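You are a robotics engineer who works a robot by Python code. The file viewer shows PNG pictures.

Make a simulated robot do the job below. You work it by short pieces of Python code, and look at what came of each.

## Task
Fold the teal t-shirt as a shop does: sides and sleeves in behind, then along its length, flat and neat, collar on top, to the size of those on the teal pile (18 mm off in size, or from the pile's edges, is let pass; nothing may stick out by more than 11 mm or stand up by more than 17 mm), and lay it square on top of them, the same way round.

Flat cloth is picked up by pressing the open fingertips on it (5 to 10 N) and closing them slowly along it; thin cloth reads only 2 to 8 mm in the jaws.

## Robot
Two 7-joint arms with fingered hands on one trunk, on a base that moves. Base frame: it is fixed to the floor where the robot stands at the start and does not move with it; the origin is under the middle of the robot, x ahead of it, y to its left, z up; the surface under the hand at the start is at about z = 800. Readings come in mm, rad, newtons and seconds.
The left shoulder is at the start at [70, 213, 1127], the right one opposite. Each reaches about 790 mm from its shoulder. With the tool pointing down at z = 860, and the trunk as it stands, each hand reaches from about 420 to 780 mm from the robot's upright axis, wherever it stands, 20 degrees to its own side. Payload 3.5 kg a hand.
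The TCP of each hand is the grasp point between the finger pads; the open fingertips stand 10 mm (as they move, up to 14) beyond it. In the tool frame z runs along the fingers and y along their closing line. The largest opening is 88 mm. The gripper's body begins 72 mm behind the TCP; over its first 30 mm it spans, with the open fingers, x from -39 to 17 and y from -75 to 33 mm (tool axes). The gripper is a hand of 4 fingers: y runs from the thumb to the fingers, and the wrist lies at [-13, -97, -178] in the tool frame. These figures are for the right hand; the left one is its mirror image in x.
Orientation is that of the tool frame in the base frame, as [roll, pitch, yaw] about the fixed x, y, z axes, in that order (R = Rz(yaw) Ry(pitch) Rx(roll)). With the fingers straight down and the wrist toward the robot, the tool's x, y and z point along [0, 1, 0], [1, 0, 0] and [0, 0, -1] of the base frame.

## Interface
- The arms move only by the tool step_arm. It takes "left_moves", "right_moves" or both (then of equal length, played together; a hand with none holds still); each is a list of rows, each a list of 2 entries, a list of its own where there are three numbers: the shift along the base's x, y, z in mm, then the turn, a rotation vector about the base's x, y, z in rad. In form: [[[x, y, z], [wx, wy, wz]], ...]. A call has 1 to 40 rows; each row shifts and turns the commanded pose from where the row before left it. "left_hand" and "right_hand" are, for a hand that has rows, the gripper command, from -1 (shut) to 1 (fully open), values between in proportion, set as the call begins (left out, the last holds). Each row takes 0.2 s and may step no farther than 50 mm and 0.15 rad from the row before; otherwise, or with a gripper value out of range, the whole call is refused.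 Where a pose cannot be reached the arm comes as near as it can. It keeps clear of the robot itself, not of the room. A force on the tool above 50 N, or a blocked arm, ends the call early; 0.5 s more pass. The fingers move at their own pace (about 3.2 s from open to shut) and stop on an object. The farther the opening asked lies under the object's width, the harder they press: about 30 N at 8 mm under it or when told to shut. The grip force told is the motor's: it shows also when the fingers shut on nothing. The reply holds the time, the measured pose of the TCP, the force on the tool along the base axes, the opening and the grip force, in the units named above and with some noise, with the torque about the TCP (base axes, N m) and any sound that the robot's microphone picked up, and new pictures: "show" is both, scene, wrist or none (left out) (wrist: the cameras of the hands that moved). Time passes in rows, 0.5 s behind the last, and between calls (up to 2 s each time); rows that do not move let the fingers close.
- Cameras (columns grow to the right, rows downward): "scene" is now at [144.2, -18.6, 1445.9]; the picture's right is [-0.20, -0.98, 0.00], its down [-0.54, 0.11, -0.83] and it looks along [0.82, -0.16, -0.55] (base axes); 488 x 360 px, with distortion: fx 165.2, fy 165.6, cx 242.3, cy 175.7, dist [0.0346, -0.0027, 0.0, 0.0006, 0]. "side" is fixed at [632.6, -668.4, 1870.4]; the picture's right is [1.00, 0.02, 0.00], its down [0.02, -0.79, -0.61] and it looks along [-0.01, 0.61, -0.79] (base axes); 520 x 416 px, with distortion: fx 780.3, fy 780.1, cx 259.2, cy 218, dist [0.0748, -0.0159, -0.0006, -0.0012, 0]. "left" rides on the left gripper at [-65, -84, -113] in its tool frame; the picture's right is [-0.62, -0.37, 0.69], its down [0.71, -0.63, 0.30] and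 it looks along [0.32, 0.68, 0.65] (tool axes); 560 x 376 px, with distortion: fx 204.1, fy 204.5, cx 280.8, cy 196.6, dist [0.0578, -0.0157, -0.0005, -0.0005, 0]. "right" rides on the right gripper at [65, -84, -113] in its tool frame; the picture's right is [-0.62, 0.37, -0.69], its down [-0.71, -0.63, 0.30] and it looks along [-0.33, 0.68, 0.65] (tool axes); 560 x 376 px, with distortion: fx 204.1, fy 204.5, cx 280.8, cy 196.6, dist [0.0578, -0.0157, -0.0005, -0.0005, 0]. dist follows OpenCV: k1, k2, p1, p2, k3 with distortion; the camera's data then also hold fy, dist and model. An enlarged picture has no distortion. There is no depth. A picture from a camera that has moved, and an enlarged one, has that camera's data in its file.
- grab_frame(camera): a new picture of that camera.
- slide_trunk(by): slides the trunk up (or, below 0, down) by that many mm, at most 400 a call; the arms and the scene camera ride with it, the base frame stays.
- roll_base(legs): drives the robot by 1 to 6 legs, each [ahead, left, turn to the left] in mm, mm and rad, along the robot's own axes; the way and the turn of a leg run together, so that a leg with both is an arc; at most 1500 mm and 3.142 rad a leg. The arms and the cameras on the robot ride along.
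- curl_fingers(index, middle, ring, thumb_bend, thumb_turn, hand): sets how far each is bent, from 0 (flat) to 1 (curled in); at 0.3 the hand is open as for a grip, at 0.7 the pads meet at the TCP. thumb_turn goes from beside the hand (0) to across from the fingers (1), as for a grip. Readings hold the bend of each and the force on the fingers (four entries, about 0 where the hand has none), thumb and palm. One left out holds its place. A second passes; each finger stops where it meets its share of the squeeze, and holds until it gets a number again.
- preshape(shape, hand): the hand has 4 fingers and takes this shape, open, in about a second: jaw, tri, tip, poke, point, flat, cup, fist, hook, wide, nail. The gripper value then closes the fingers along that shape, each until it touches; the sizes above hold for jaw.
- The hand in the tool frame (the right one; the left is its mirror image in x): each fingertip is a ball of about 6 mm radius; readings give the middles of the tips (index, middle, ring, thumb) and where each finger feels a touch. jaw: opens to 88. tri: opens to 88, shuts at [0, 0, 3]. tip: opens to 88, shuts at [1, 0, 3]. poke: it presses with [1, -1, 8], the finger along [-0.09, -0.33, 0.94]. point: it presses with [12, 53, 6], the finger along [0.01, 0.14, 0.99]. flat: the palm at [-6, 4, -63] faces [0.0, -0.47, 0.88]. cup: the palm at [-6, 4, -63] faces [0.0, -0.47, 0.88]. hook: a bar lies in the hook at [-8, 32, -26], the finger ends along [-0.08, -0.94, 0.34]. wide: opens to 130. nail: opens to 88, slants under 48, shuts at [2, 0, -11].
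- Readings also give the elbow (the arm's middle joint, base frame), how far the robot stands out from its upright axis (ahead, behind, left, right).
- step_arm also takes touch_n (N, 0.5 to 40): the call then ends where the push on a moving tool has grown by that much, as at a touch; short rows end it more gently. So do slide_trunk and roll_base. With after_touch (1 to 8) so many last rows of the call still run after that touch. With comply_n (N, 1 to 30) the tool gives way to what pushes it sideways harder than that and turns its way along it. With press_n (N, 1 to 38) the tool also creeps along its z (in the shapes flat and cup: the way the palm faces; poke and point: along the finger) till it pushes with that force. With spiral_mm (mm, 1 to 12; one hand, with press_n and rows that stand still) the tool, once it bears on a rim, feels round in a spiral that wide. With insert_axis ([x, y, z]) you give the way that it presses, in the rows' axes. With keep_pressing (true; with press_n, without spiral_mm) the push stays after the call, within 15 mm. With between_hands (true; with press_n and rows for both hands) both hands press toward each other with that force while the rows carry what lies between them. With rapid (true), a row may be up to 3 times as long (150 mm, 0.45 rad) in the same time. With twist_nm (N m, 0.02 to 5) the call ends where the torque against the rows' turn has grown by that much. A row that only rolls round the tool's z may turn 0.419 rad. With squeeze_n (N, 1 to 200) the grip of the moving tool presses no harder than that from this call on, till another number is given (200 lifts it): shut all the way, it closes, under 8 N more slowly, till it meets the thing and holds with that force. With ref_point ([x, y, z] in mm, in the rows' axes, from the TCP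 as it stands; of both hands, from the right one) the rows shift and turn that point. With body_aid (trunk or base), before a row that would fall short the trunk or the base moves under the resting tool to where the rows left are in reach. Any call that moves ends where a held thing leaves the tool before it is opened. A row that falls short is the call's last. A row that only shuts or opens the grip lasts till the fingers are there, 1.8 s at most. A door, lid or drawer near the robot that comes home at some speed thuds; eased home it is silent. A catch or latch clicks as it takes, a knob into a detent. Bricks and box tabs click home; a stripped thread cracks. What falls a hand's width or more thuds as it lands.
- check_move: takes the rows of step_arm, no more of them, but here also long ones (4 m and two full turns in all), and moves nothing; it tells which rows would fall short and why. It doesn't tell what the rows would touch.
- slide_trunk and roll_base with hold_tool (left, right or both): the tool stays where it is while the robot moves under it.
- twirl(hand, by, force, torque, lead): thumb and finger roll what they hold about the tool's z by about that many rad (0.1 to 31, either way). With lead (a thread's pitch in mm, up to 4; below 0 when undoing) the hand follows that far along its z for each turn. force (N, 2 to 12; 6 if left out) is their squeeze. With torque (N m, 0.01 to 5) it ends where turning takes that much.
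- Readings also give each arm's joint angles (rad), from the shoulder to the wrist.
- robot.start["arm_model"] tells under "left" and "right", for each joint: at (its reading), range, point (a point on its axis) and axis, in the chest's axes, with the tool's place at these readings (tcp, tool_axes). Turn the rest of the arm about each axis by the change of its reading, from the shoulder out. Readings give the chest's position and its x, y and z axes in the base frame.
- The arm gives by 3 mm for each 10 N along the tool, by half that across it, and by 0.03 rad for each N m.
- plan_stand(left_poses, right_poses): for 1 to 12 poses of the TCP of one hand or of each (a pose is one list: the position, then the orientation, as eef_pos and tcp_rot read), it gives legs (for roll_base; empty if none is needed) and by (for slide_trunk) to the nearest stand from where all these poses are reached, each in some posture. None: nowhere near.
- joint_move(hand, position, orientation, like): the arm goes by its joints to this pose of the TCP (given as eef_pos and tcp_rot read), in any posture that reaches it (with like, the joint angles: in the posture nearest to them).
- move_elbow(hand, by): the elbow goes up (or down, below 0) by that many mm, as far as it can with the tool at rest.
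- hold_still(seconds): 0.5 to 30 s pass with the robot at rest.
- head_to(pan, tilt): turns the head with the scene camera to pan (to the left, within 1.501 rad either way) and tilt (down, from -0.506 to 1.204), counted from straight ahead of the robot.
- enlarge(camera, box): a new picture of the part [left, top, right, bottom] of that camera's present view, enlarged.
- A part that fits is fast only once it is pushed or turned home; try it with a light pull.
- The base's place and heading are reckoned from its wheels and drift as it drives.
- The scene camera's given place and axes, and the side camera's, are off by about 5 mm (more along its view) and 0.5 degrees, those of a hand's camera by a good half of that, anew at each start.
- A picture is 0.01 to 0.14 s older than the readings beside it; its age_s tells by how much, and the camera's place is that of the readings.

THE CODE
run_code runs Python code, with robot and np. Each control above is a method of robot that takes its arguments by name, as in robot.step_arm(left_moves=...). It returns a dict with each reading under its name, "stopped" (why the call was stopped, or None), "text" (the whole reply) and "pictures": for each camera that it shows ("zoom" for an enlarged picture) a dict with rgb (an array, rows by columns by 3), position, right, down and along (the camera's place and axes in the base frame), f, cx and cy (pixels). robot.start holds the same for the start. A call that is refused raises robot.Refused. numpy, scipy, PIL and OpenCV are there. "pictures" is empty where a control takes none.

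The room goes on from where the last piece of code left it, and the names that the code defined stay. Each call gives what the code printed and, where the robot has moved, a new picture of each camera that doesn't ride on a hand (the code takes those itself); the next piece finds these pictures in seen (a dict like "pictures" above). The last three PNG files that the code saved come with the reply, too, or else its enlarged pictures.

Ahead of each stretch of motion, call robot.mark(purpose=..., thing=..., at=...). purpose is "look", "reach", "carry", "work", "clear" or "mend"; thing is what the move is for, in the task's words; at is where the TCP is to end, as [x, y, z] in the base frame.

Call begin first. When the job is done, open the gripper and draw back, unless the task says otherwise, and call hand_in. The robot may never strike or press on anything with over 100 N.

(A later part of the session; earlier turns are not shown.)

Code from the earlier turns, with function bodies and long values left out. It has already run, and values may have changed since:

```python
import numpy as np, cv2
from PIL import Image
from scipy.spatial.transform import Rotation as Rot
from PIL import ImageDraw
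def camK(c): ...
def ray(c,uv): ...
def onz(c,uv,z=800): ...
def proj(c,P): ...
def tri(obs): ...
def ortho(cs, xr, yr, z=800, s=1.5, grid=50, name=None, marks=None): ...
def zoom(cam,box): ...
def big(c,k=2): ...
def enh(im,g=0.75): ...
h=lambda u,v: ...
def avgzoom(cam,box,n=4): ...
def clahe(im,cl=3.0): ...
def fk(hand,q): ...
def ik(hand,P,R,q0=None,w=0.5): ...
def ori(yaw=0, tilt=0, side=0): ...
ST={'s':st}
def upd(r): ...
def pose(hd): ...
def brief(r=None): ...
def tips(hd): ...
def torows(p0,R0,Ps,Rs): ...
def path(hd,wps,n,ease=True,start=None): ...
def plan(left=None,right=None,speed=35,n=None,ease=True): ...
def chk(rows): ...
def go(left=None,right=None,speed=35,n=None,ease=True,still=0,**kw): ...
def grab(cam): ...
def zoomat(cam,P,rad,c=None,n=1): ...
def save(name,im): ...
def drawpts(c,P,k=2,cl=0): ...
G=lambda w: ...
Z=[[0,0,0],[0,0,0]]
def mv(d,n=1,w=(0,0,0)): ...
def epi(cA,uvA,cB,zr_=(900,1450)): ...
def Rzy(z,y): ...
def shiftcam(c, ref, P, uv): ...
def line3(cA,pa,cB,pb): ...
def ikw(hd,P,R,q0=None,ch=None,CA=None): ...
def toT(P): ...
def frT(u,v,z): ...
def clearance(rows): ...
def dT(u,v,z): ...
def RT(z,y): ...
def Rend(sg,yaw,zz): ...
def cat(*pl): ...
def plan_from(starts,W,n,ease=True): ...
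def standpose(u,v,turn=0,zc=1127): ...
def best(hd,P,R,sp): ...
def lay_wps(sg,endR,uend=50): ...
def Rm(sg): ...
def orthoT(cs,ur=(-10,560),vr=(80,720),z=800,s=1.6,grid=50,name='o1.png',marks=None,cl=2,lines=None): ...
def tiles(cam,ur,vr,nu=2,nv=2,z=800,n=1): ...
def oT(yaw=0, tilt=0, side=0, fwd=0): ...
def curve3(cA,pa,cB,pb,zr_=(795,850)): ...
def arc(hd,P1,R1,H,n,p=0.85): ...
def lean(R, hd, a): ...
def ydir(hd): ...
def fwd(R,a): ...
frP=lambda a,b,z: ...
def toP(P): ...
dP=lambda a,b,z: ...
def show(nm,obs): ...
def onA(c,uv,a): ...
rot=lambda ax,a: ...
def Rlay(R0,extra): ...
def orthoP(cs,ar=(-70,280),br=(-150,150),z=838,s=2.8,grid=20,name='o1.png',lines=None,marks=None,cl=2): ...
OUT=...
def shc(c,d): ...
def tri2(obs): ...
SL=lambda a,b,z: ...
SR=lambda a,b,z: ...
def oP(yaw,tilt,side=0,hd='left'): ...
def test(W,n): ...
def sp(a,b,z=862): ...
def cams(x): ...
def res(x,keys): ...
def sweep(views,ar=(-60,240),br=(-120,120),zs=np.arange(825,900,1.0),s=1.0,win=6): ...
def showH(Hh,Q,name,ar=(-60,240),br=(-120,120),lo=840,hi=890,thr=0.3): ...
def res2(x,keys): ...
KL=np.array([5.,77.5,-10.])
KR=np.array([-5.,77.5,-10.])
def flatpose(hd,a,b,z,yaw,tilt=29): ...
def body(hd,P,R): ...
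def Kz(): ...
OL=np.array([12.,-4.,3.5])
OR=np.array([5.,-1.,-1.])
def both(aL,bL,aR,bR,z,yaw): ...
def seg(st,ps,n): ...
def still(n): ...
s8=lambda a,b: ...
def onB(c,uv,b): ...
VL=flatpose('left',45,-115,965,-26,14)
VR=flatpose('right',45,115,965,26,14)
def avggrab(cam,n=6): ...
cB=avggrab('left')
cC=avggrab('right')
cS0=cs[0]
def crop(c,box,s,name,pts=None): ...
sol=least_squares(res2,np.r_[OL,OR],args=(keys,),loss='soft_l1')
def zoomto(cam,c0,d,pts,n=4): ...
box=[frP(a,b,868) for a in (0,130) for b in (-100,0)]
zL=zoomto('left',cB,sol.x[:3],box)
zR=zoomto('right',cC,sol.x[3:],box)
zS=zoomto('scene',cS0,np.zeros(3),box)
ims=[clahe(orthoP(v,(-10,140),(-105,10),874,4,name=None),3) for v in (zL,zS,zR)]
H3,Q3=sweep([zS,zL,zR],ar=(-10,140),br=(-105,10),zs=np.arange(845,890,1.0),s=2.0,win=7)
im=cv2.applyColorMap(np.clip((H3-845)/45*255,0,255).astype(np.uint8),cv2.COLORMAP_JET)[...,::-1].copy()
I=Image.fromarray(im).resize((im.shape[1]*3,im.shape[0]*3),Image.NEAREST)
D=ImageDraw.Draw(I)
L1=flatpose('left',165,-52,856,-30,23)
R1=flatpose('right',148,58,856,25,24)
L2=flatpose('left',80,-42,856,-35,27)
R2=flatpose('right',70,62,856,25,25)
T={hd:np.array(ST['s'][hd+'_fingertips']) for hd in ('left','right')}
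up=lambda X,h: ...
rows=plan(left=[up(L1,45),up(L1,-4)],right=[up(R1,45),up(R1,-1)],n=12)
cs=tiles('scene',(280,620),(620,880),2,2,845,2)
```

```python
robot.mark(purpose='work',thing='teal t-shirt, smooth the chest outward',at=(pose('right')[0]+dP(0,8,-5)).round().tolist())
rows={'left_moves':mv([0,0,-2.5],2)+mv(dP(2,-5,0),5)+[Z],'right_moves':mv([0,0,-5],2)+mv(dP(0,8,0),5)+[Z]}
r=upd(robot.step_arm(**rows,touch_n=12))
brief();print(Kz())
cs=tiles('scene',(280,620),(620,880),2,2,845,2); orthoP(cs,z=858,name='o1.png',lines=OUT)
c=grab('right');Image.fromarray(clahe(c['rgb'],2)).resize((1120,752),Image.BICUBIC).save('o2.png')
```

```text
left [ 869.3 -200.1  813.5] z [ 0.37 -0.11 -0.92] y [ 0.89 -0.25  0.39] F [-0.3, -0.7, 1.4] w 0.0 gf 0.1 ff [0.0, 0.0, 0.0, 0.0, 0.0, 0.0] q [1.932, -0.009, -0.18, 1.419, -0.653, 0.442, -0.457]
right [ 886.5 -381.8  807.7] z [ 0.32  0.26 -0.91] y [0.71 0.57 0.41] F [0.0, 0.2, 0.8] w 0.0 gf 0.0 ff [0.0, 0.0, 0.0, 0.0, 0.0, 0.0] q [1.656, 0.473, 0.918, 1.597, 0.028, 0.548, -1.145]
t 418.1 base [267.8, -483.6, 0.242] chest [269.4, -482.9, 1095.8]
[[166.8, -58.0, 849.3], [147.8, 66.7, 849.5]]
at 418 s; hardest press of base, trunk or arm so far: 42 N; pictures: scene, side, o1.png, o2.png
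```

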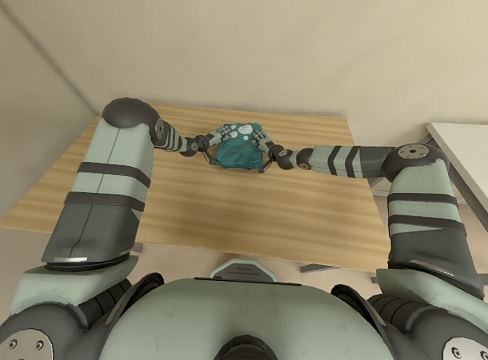

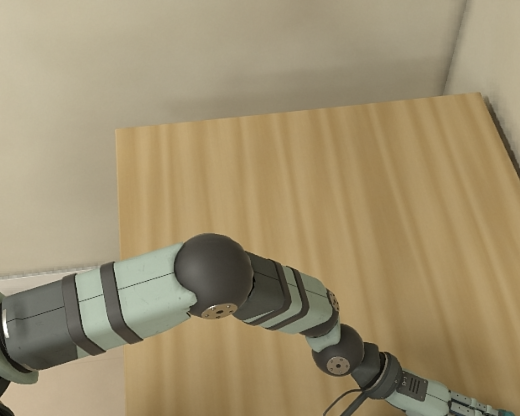

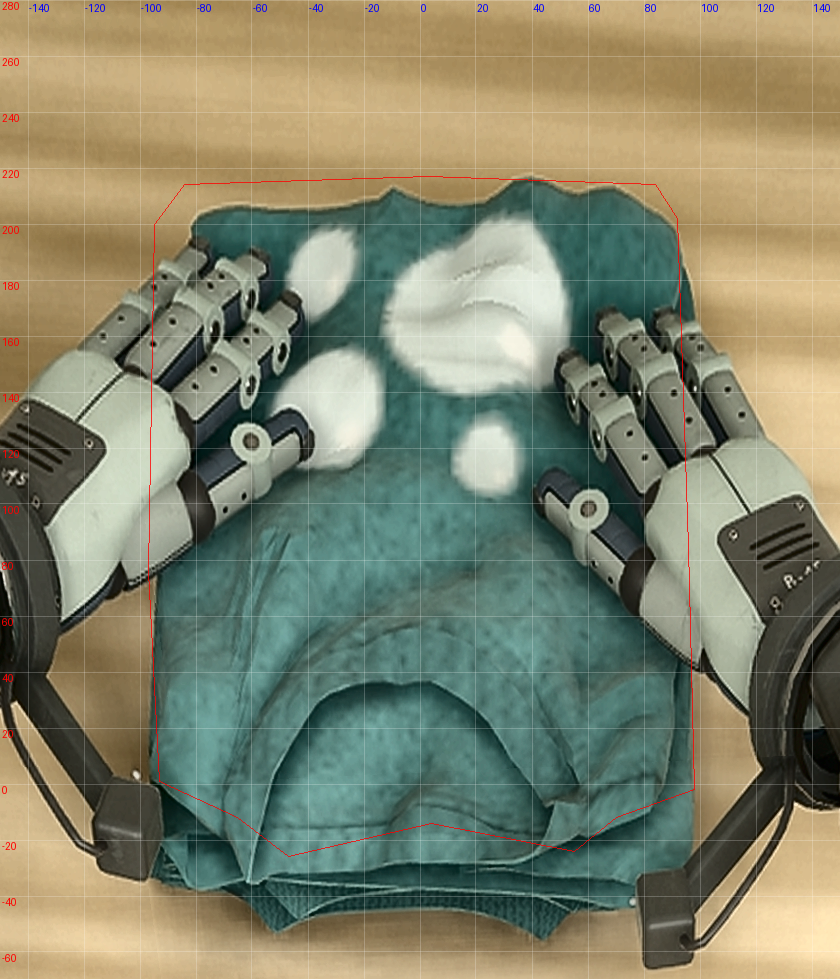

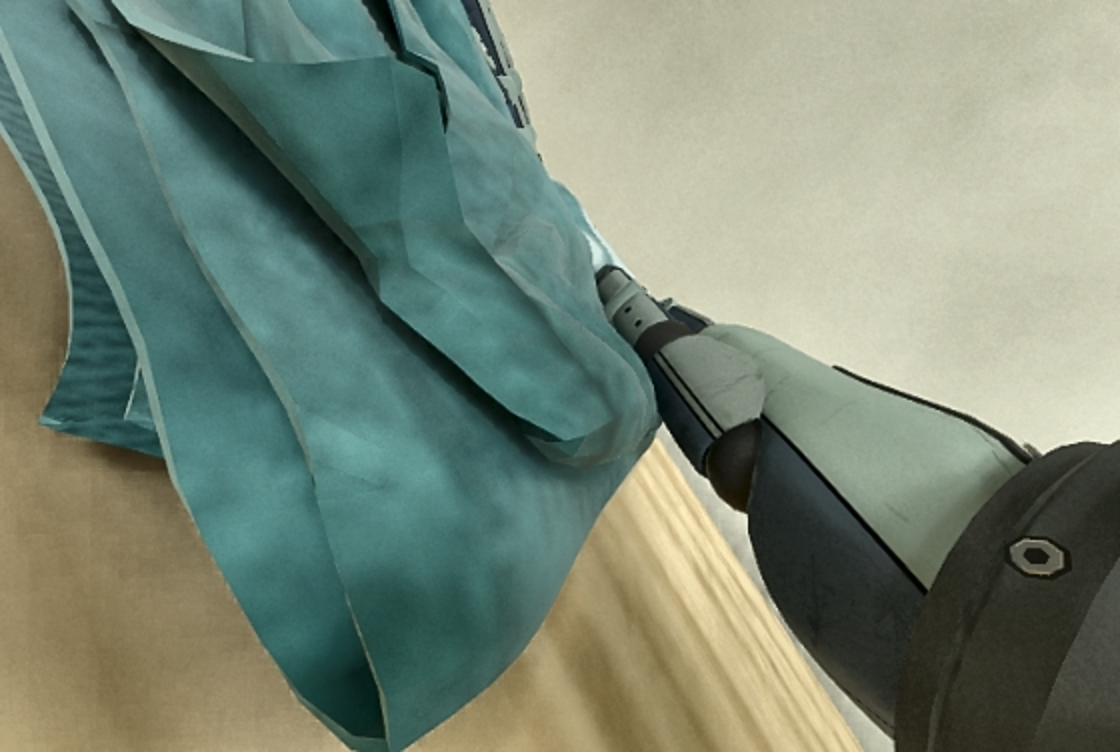

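```python
rows={'left_moves':[Z]*3+mv(dP(1,-3,0),4)+[Z],'right_moves':[Z]*3+mv(dP(0,5,0),4)+[Z]}
r=upd(robot.step_arm(**rows,press_n=2.5))
brief();print(Kz())
cs=tiles('scene',(280,620),(620,880),2,2,845,2); orthoP(cs,z=858,name='o1.png',lines=OUT)
```

```text
left [ 869.6 -197.4  811.5] z [ 0.37 -0.11 -0.92] y [ 0.89 -0.25  0.39] F [-0.1, -0.9, 1.7] w 0.0 gf 0.0 ff [0.1, 0.0, 0.0, 0.0, 0.1, 0.1] q [1.923, -0.002, -0.183, 1.407, -0.658, 0.44, -0.461]
right [ 887.8 -386.3  804.6] z [ 0.32  0.26 -0.91] y [0.71 0.57 0.41] F [-0.2, 0.8, 1.3] w 0.0 gf 0.0 ff [0.0, 0.0, 0.1, 0.0, 0.0, 0.0] q [1.653, 0.482, 0.908, 1.593, 0.01, 0.541, -1.155]
t 420.2 base [267.8, -483.5, 0.242] chest [269.2, -482.9, 1095.8]
[[167.8, -60.5, 847.3], [147.9, 71.4, 846.5]]
at 422 s; hardest press of base, trunk or arm so far: 42 N; pictures: scene, side, o1.png
```

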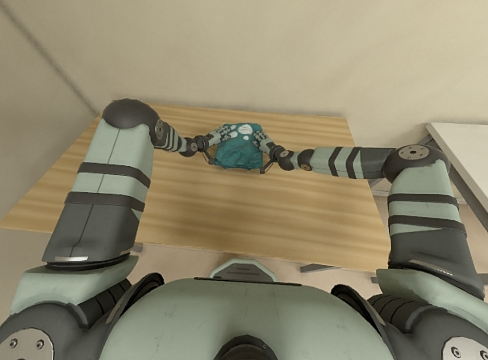

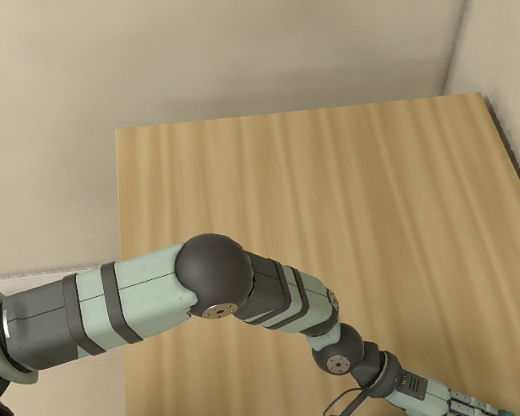

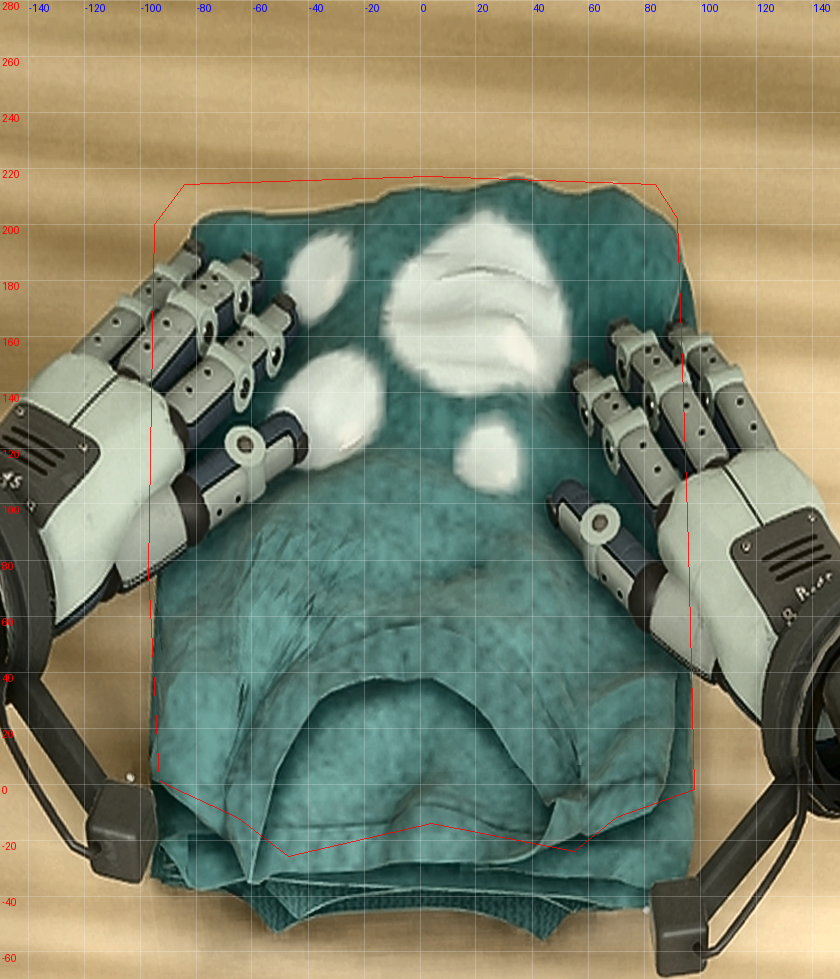

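```python
pl,Rl=pose('left');pr,Rr=pose('right')
L2=flatpose('left',76,-50,856,-35,27);R2=flatpose('right',72,58,856,25,25)
rows=plan(left=[(pl+[0,0,38],Rl),up(L2,48)],right=[(pr+[0,0,38],Rr),up(R2,48)],n=8)
chk(rows)
robot.mark(purpose='reach',thing='teal t-shirt, smooth the near part',at=R2[0].round().tolist())
r=upd(robot.step_arm(**rows))
brief();print(Kz())
cs=tiles('scene',(280,620),(620,880),2,2,845,2); orthoP(cs,z=858,name='o1.png',lines=OUT)
cB=avggrab('left',4);cC=avggrab('right',4)
Image.fromarray(clahe(cB['rgb'],2)).resize((1120,752),Image.BICUBIC).save('o2.png')
Image.fromarray(clahe(cC['rgb'],2)).resize((1120,752),Image.BICUBIC).save('o3.png')
```

```text
every row is in reach
left fingertips at the last pose, as now bent (base frame): [[843.0, -257.0, 919.0], [858.0, -242.0, 918.0], [857.0, -223.0, 920.0], [798.0, -265.0, 921.0]]
right fingertips at the last pose, as now bent (base frame): [[855.0, -343.0, 913.0], [874.0, -352.0, 913.0], [879.0, -371.0, 913.0], [810.0, -349.0, 916.0]]
left [ 788.1 -224.6  863.4] z [ 0.43 -0.16 -0.89] y [ 0.83 -0.32  0.46] F [0.2, -0.3, 1.0] w 0.0 gf 0.0 ff [0.0, 0.1, 0.0, 0.1, 0.1, 0.0] q [2.131, 0.024, -0.251, 1.862, -0.981, 0.576, -0.841]
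right [ 811.7 -392.2  860.5] z [ 0.33  0.26 -0.91] y [0.71 0.57 0.42] F [0.1, 0.1, 0.2] w 0.0 gf 0.1 ff [0.0, 0.0, 0.0, 0.1, 0.0, 0.0] q [1.806, 0.59, 0.958, 1.997, 0.194, 0.773, -1.044]
t 423.9 base [267.8, -483.5, 0.242] chest [269.2, -483.0, 1096.0]
[[76.5, -50.3, 904.3], [72.3, 58.6, 902.9]]
at 424 s; hardest press of base, trunk or arm so far: 42 N; pictures: scene, side, o1.png, o2.png, o3.png
```

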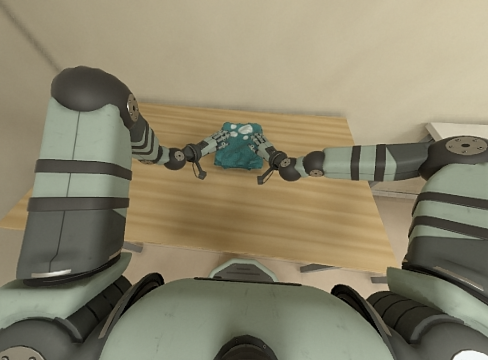

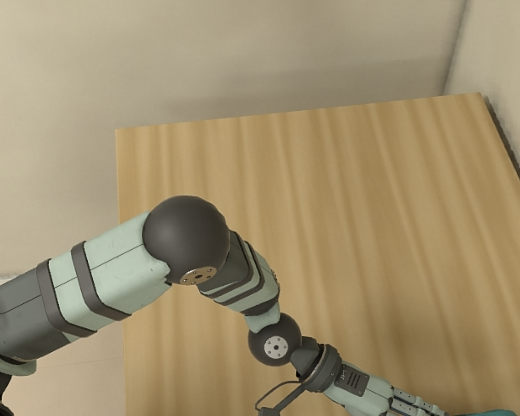

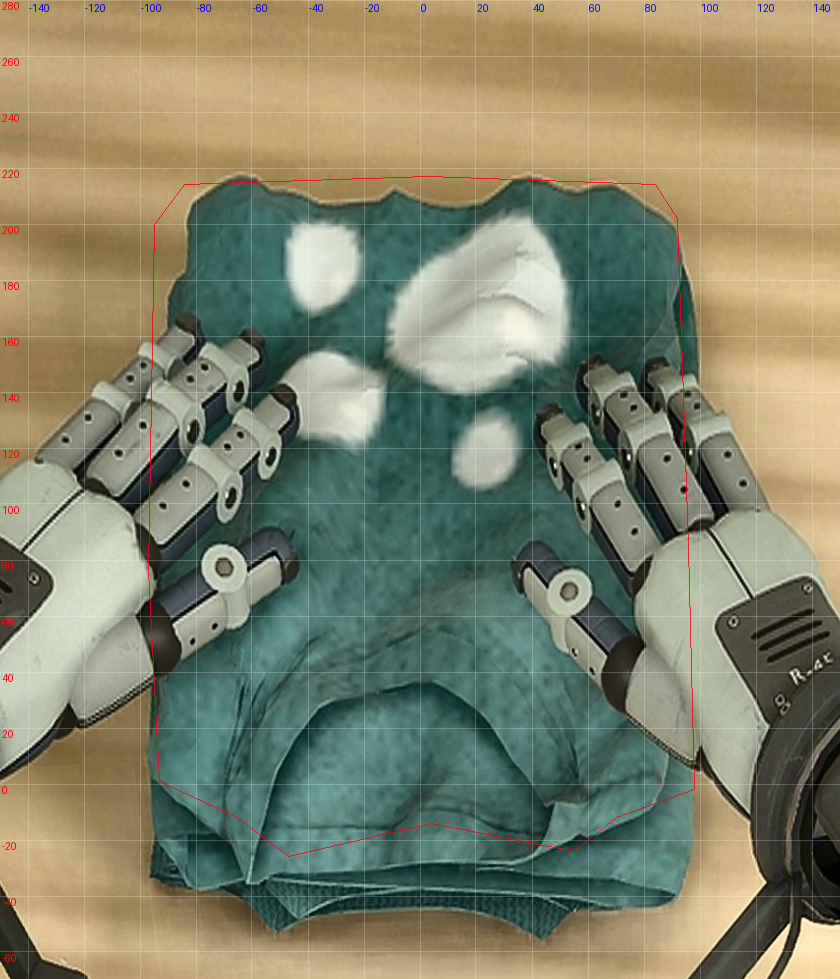

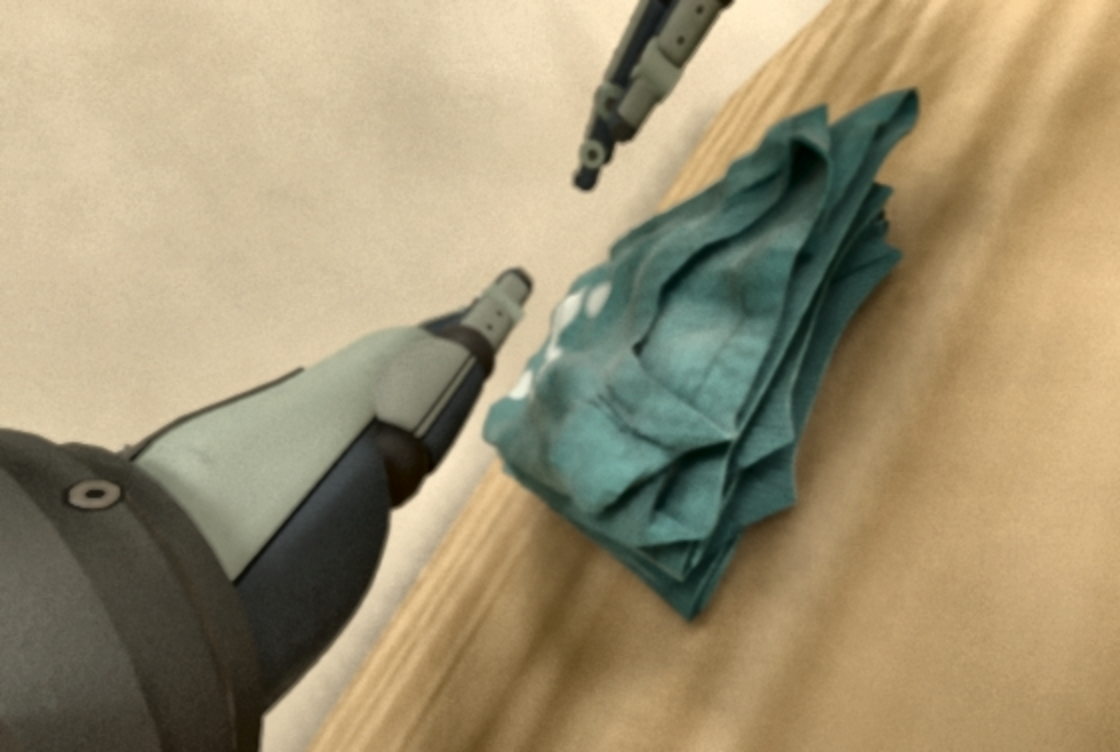

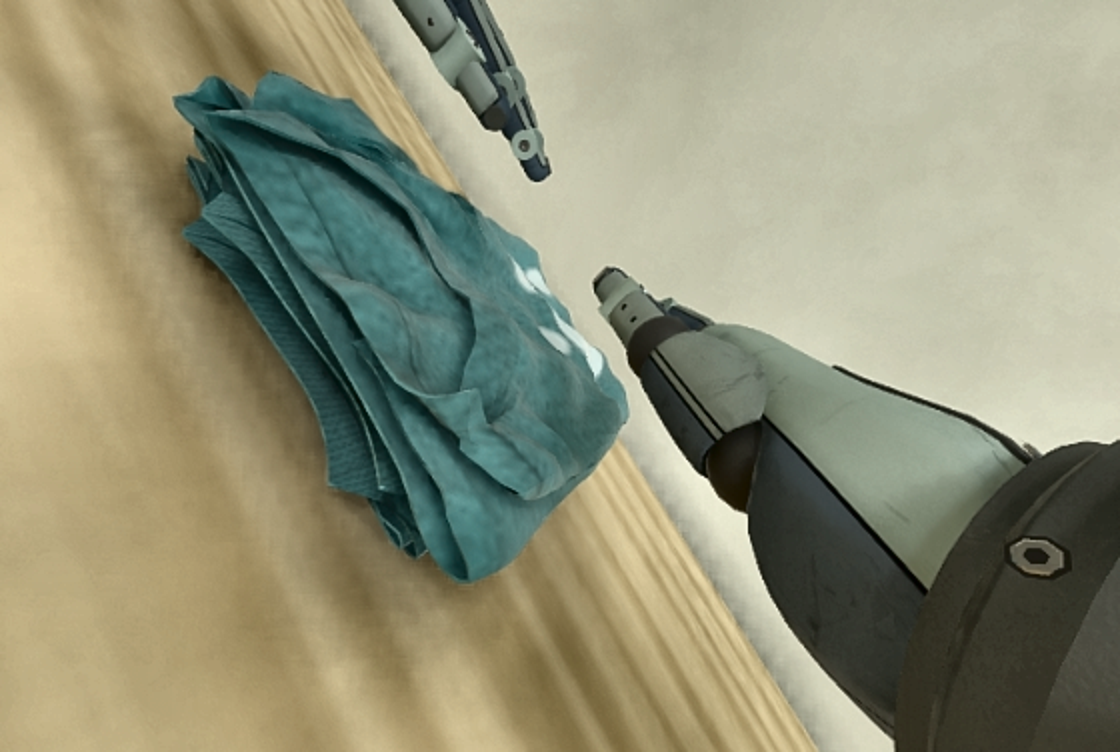

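```python
rows=plan(left=[up(L2,-5)],right=[up(R2,-7)],n=6)
r=upd(robot.step_arm(**rows))
print(Kz(),r['left_ft_force'],r['right_ft_force'])
robot.mark(purpose='work',thing='teal t-shirt, smooth the chest to the right',at=(pose('right')[0]+dP(-2,8,0)).round().tolist())
rows={'left_moves':[Z]*3+mv(dP(1,6,0),5)+[Z],'right_moves':[Z]*3+mv(dP(-2,8,0),5)+[Z]}
r=upd(robot.step_arm(**rows,press_n=3))
brief();print(Kz())
cs=tiles('scene',(280,620),(620,880),2,2,845,2); orthoP(cs,z=858,name='o1.png',lines=OUT)
```

```text
[[75.0, -50.0, 851.3], [71.8, 57.9, 849.2]] [0.3, -0.3, 1.4] [0.0, 0.1, 1.0]
left [ 788.9 -230.2  807.8] z [ 0.42 -0.17 -0.89] y [ 0.83 -0.31  0.45] F [-0.4, 0.9, 2.2] w 0.0 gf 0.0 ff [0.0, 0.0, 0.0, 0.1, 0.0, 0.0] q [1.958, 0.04, -0.213, 1.759, -0.976, 0.635, -0.88]
right [ 811.  -399.2  802.9] z [ 0.33  0.27 -0.9 ] y [0.7  0.57 0.43] F [-0.1, 0.3, 1.2] w 0.0 gf 0.2 ff [0.1, 0.0, 0.1, 0.0, 0.1, 0.0] q [1.682, 0.557, 0.819, 1.918, -0.122, 0.791, -1.237]
t 428.0 base [267.8, -483.5, 0.242] chest [268.3, -482.7, 1096.1]
[[76.4, -44.9, 848.3], [69.6, 65.4, 845.9]]
at 430 s; hardest press of base, trunk or arm so far: 42 N; pictures: scene, side, o1.png
```

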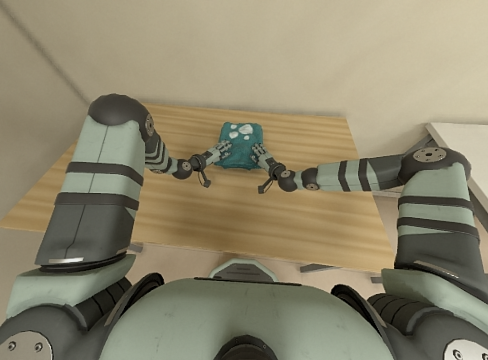

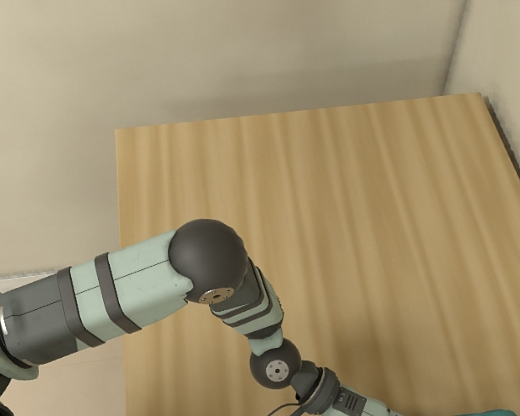

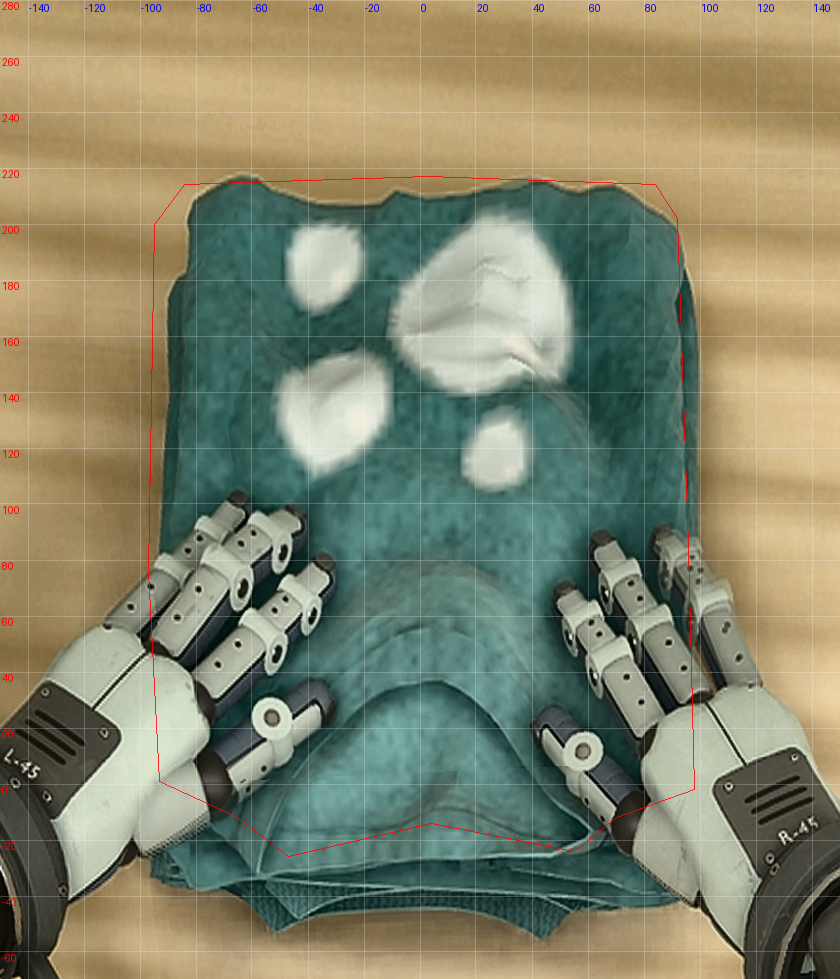

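```python
rows={'left_moves':[Z]*2+mv(dP(0,2.5,0),3)+[Z],'right_moves':[Z]*2+mv(dP(0,3,0),3)+[Z]}
r=upd(robot.step_arm(**rows,press_n=5))
print(Kz(),r['left_ft_force'],r['right_ft_force'])
cs=tiles('scene',(280,620),(620,880),2,2,845,1); orthoP(cs,z=858,name='o2.png',lines=OUT)
pl,Rl=pose('left');pr,Rr=pose('right')
rows=plan(left=[(pl+[0,0,45],Rl),VL],right=[(pr+[0,0,45],Rr),VR],n=10)
chk(rows)
robot.mark(purpose='clear',thing='teal t-shirt',at=VR[0].round().tolist())
r=upd(robot.step_arm(**rows))
brief();print(Kz())
cs=tiles('scene',(280,620),(620,880),2,2,845,3); orthoP(cs,z=858,name='o1.png',lines=OUT)
cB=avggrab('left');cC=avggrab('right');cS0=cs[0]
cm=cams(sol.x)
Hh,Q=sweep([cs,cm['L'],cm['R']]);showH(Hh,Q,'o3.png')
```

```text
[[76.0, -42.7, 845.8], [68.6, 67.9, 842.6]] [0.3, 1.1, 3.4] [-0.7, 1.0, 3.7]
every row is in reach
left fingertips at the last pose, as now bent (base frame): [[802.0, -204.0, 978.0], [814.0, -188.0, 976.0], [811.0, -167.0, 978.0], [762.0, -219.0, 988.0]]
right fingertips at the last pose, as now bent (base frame): [[845.0, -404.0, 973.0], [864.0, -413.0, 971.0], [870.0, -431.0, 972.0], [801.0, -410.0, 983.0]]
left [ 732.  -177.9  938.4] z [ 0.23 -0.05 -0.97] y [ 0.95 -0.21  0.24] F [0.1, 0.4, 0.2] w 80.6 gf 0.0 ff [0.1, 0.1, 0.0, 0.0, 0.0, 0.0] q [2.538, -0.056, -0.367, 2.094, -0.757, 0.288, -0.553]
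right [ 795.7 -459.9  933.7] z [ 0.18  0.15 -0.97] y [0.74 0.62 0.24] F [-0.2, 0.2, 0.2] w 80.6 gf 0.0 ff [0.0, 0.1, 0.0, 0.0, 0.0, 0.0] q [2.166, 0.745, 0.969, 2.129, 0.607, 0.405, -0.768]
t 437.1 base [267.8, -483.5, 0.242] chest [268.6, -482.9, 1095.3]
[[45.6, -114.3, 963.1], [45.8, 116.5, 962.9]]
at 437 s; hardest press of base, trunk or arm so far: 42 N; pictures: scene, side, o2.png, o1.png, o3.png
```

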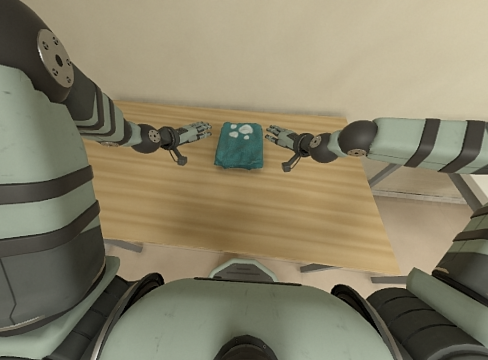

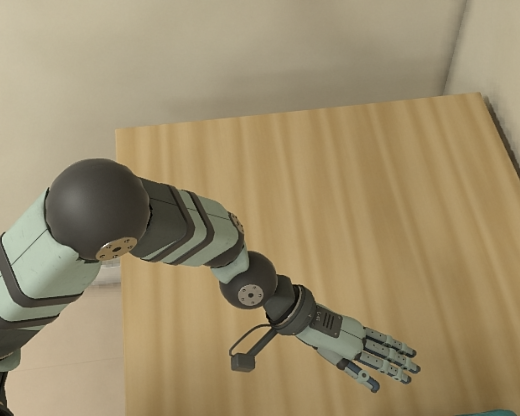

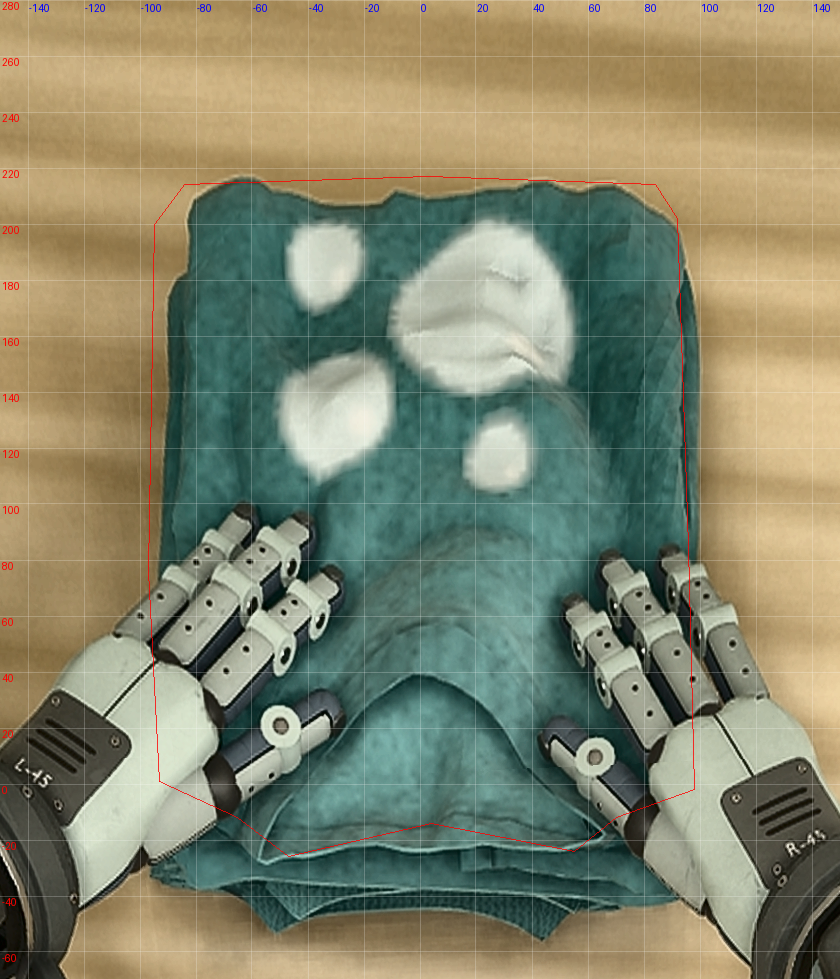

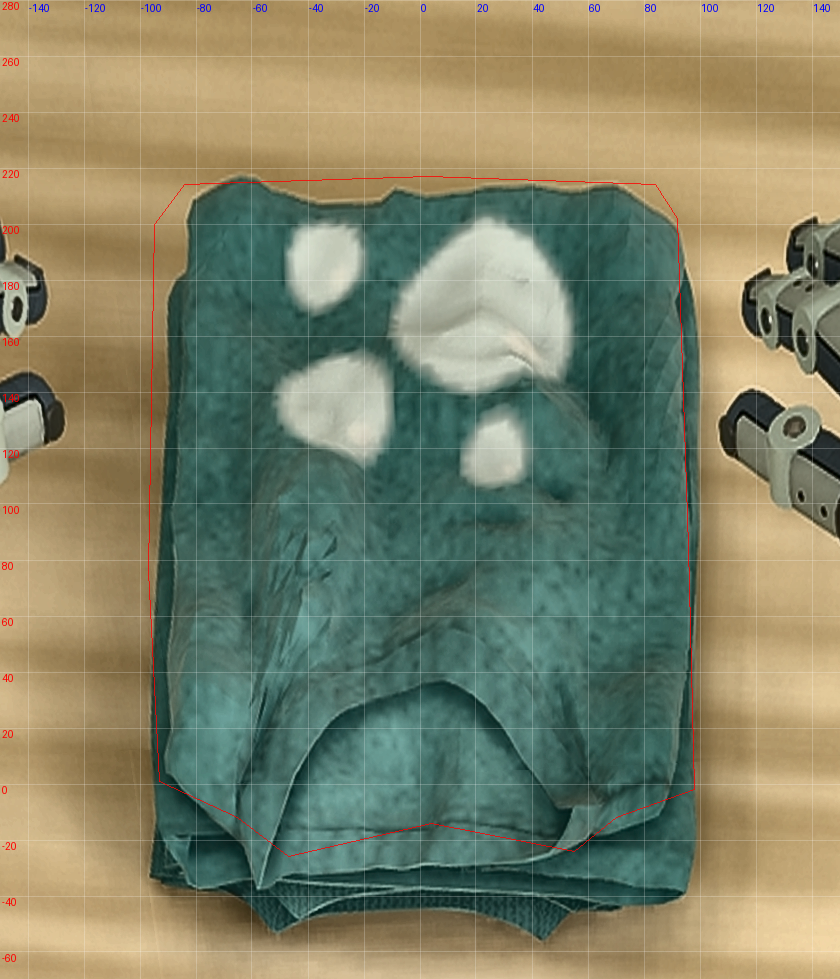

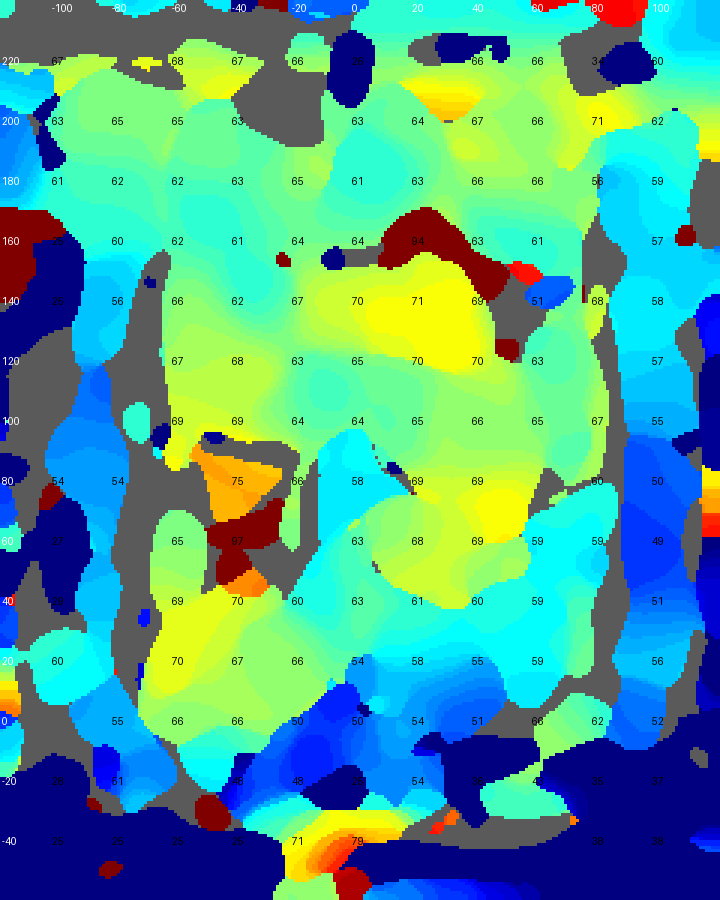

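```python
box=[frP(a,b,868) for a in (0,130) for b in (-100,0)]
zL=zoomto('left',cB,sol.x[:3],box);zR=zoomto('right',cC,sol.x[3:],box);zS=zoomto('scene',cS0,np.zeros(3),box)
Image.fromarray(np.hstack([clahe(zL['rgb'],2),clahe(zR['rgb'],2)])).resize((1680,564),Image.BICUBIC).save('o1.png')
ims=[clahe(orthoP(v,(-10,140),(-105,10),876,4,name=None),3) for v in (zL,zS,zR)]
Image.fromarray(np.hstack(ims)).save('o2.png')
H3,Q3=sweep([zS,zL,zR],ar=(-10,140),br=(-105,10),zs=np.arange(845,890,1.0),s=2.0,win=7)
im=cv2.applyColorMap(np.clip((H3-845)/45*255,0,255).astype(np.uint8),cv2.COLORMAP_JET)[...,::-1].copy();im[Q3<0.3]=90
I=Image.fromarray(im).resize((im.shape[1]*3,im.shape[0]*3),Image.NEAREST);D=ImageDraw.Draw(I)
for a in range(0,131,10):
    for b in range(-100,1,10):
        i,j=(140-a)*2,(b+105)*2
        if Q3[i,j]>.3:D.text((j*3-8,i*3-5),str(int(H3[i,j]-800)),fill=(0,0,0))
    D.text((0,(140-a)*6-5),str(a),fill=(255,255,255))
for b in range(-100,1,10):D.text(((b+105)*6-8,2),str(b),fill=(255,255,255))
I.save('o3.png')
sub=(slice(240-205,240-0),slice(120-85,120+90));ok=(Q[sub]>0.4)&(Hh[sub]>845)&(Hh[sub]<885)
print(np.percentile(Hh[sub][ok],[5,25,50,75,90,95,99]))
```

```text
[856. 861. 864. 867. 869. 870. 871.]
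at 437 s; hardest press of base, trunk or arm so far: 42 N; pictures: o1.png, o2.png, o3.png
```

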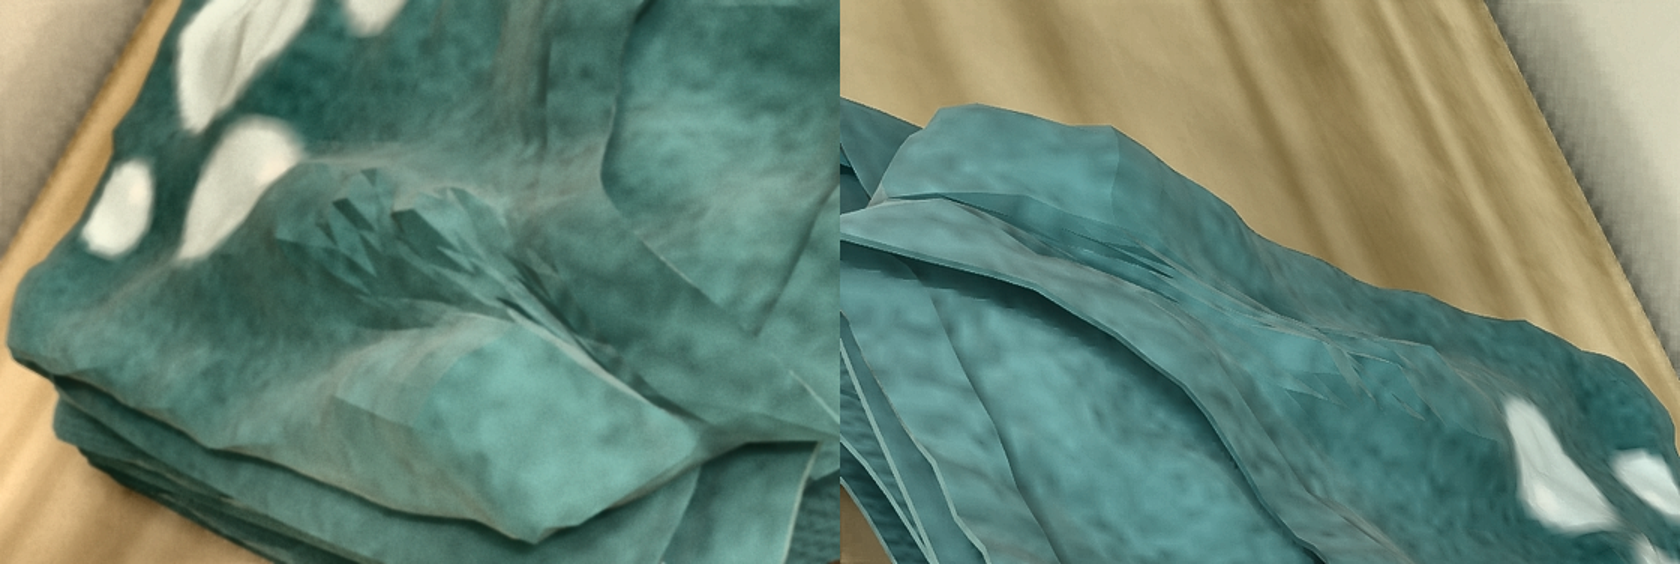

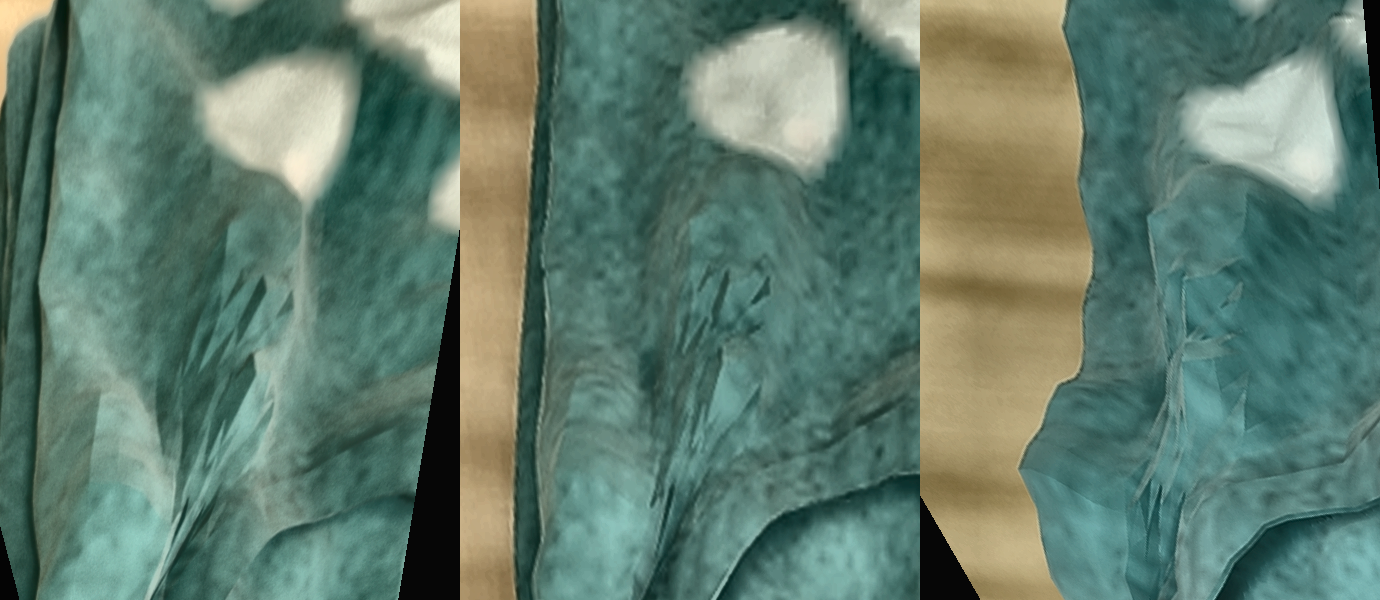

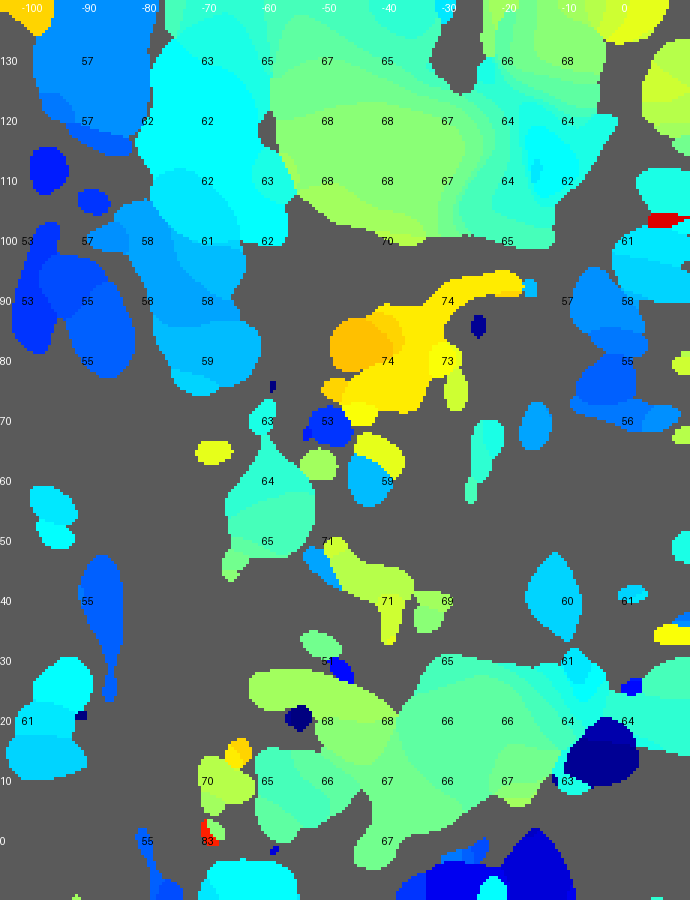

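```python
X,e=tri2([(zL,(425/1.5,370/1.5)),(zR,((1113-840)/1.5,125/1.5))]);print('left shoulder peak',toP(X).round(1),[np.linalg.norm(x).round(1) for x in e], zL['rgb'].shape)
s=ST['s'];print({k:v for k,v in s.items() if 'elbow' in k or 'stand' in k})
rows=plan(left=[(pose('left')[0]+dP(-25,-25,45),pose('left')[1])],right=[(pose('right')[0]+dP(-25,25,45),pose('right')[1])],n=5)
chk(rows)
Image.fromarray(np.hstack([clahe(cB['rgb'],1.5),clahe(cC['rgb'],1.5)])).resize((1680,564),Image.BICUBIC).save('o1.png')
```

```text
left shoulder peak [ 18.2 -74.3 880.3] [np.float64(0.2), np.float64(0.2)] (375, 560, 3)
{'left_elbow': [468.1, -221.1, 1323.1], 'right_elbow': [624.1, -803.1, 1211.9], 'stands out': [610.0, 260.0, 340.0, 470.0]}
every row is in reach
left fingertips at the last pose, as now bent (base frame): [[772.0, -185.0, 1023.0], [785.0, -169.0, 1020.0], [781.0, -149.0, 1023.0], [731.0, -201.0, 1033.0]]
right fingertips at the last pose, as now bent (base frame): [[827.0, -434.0, 1018.0], [846.0, -443.0, 1016.0], [850.0, -463.0, 1013.0], [783.0, -440.0, 1028.0]]
at 437 s; hardest press of base, trunk or arm so far: 42 N; pictures: scene, side, o1.png
```

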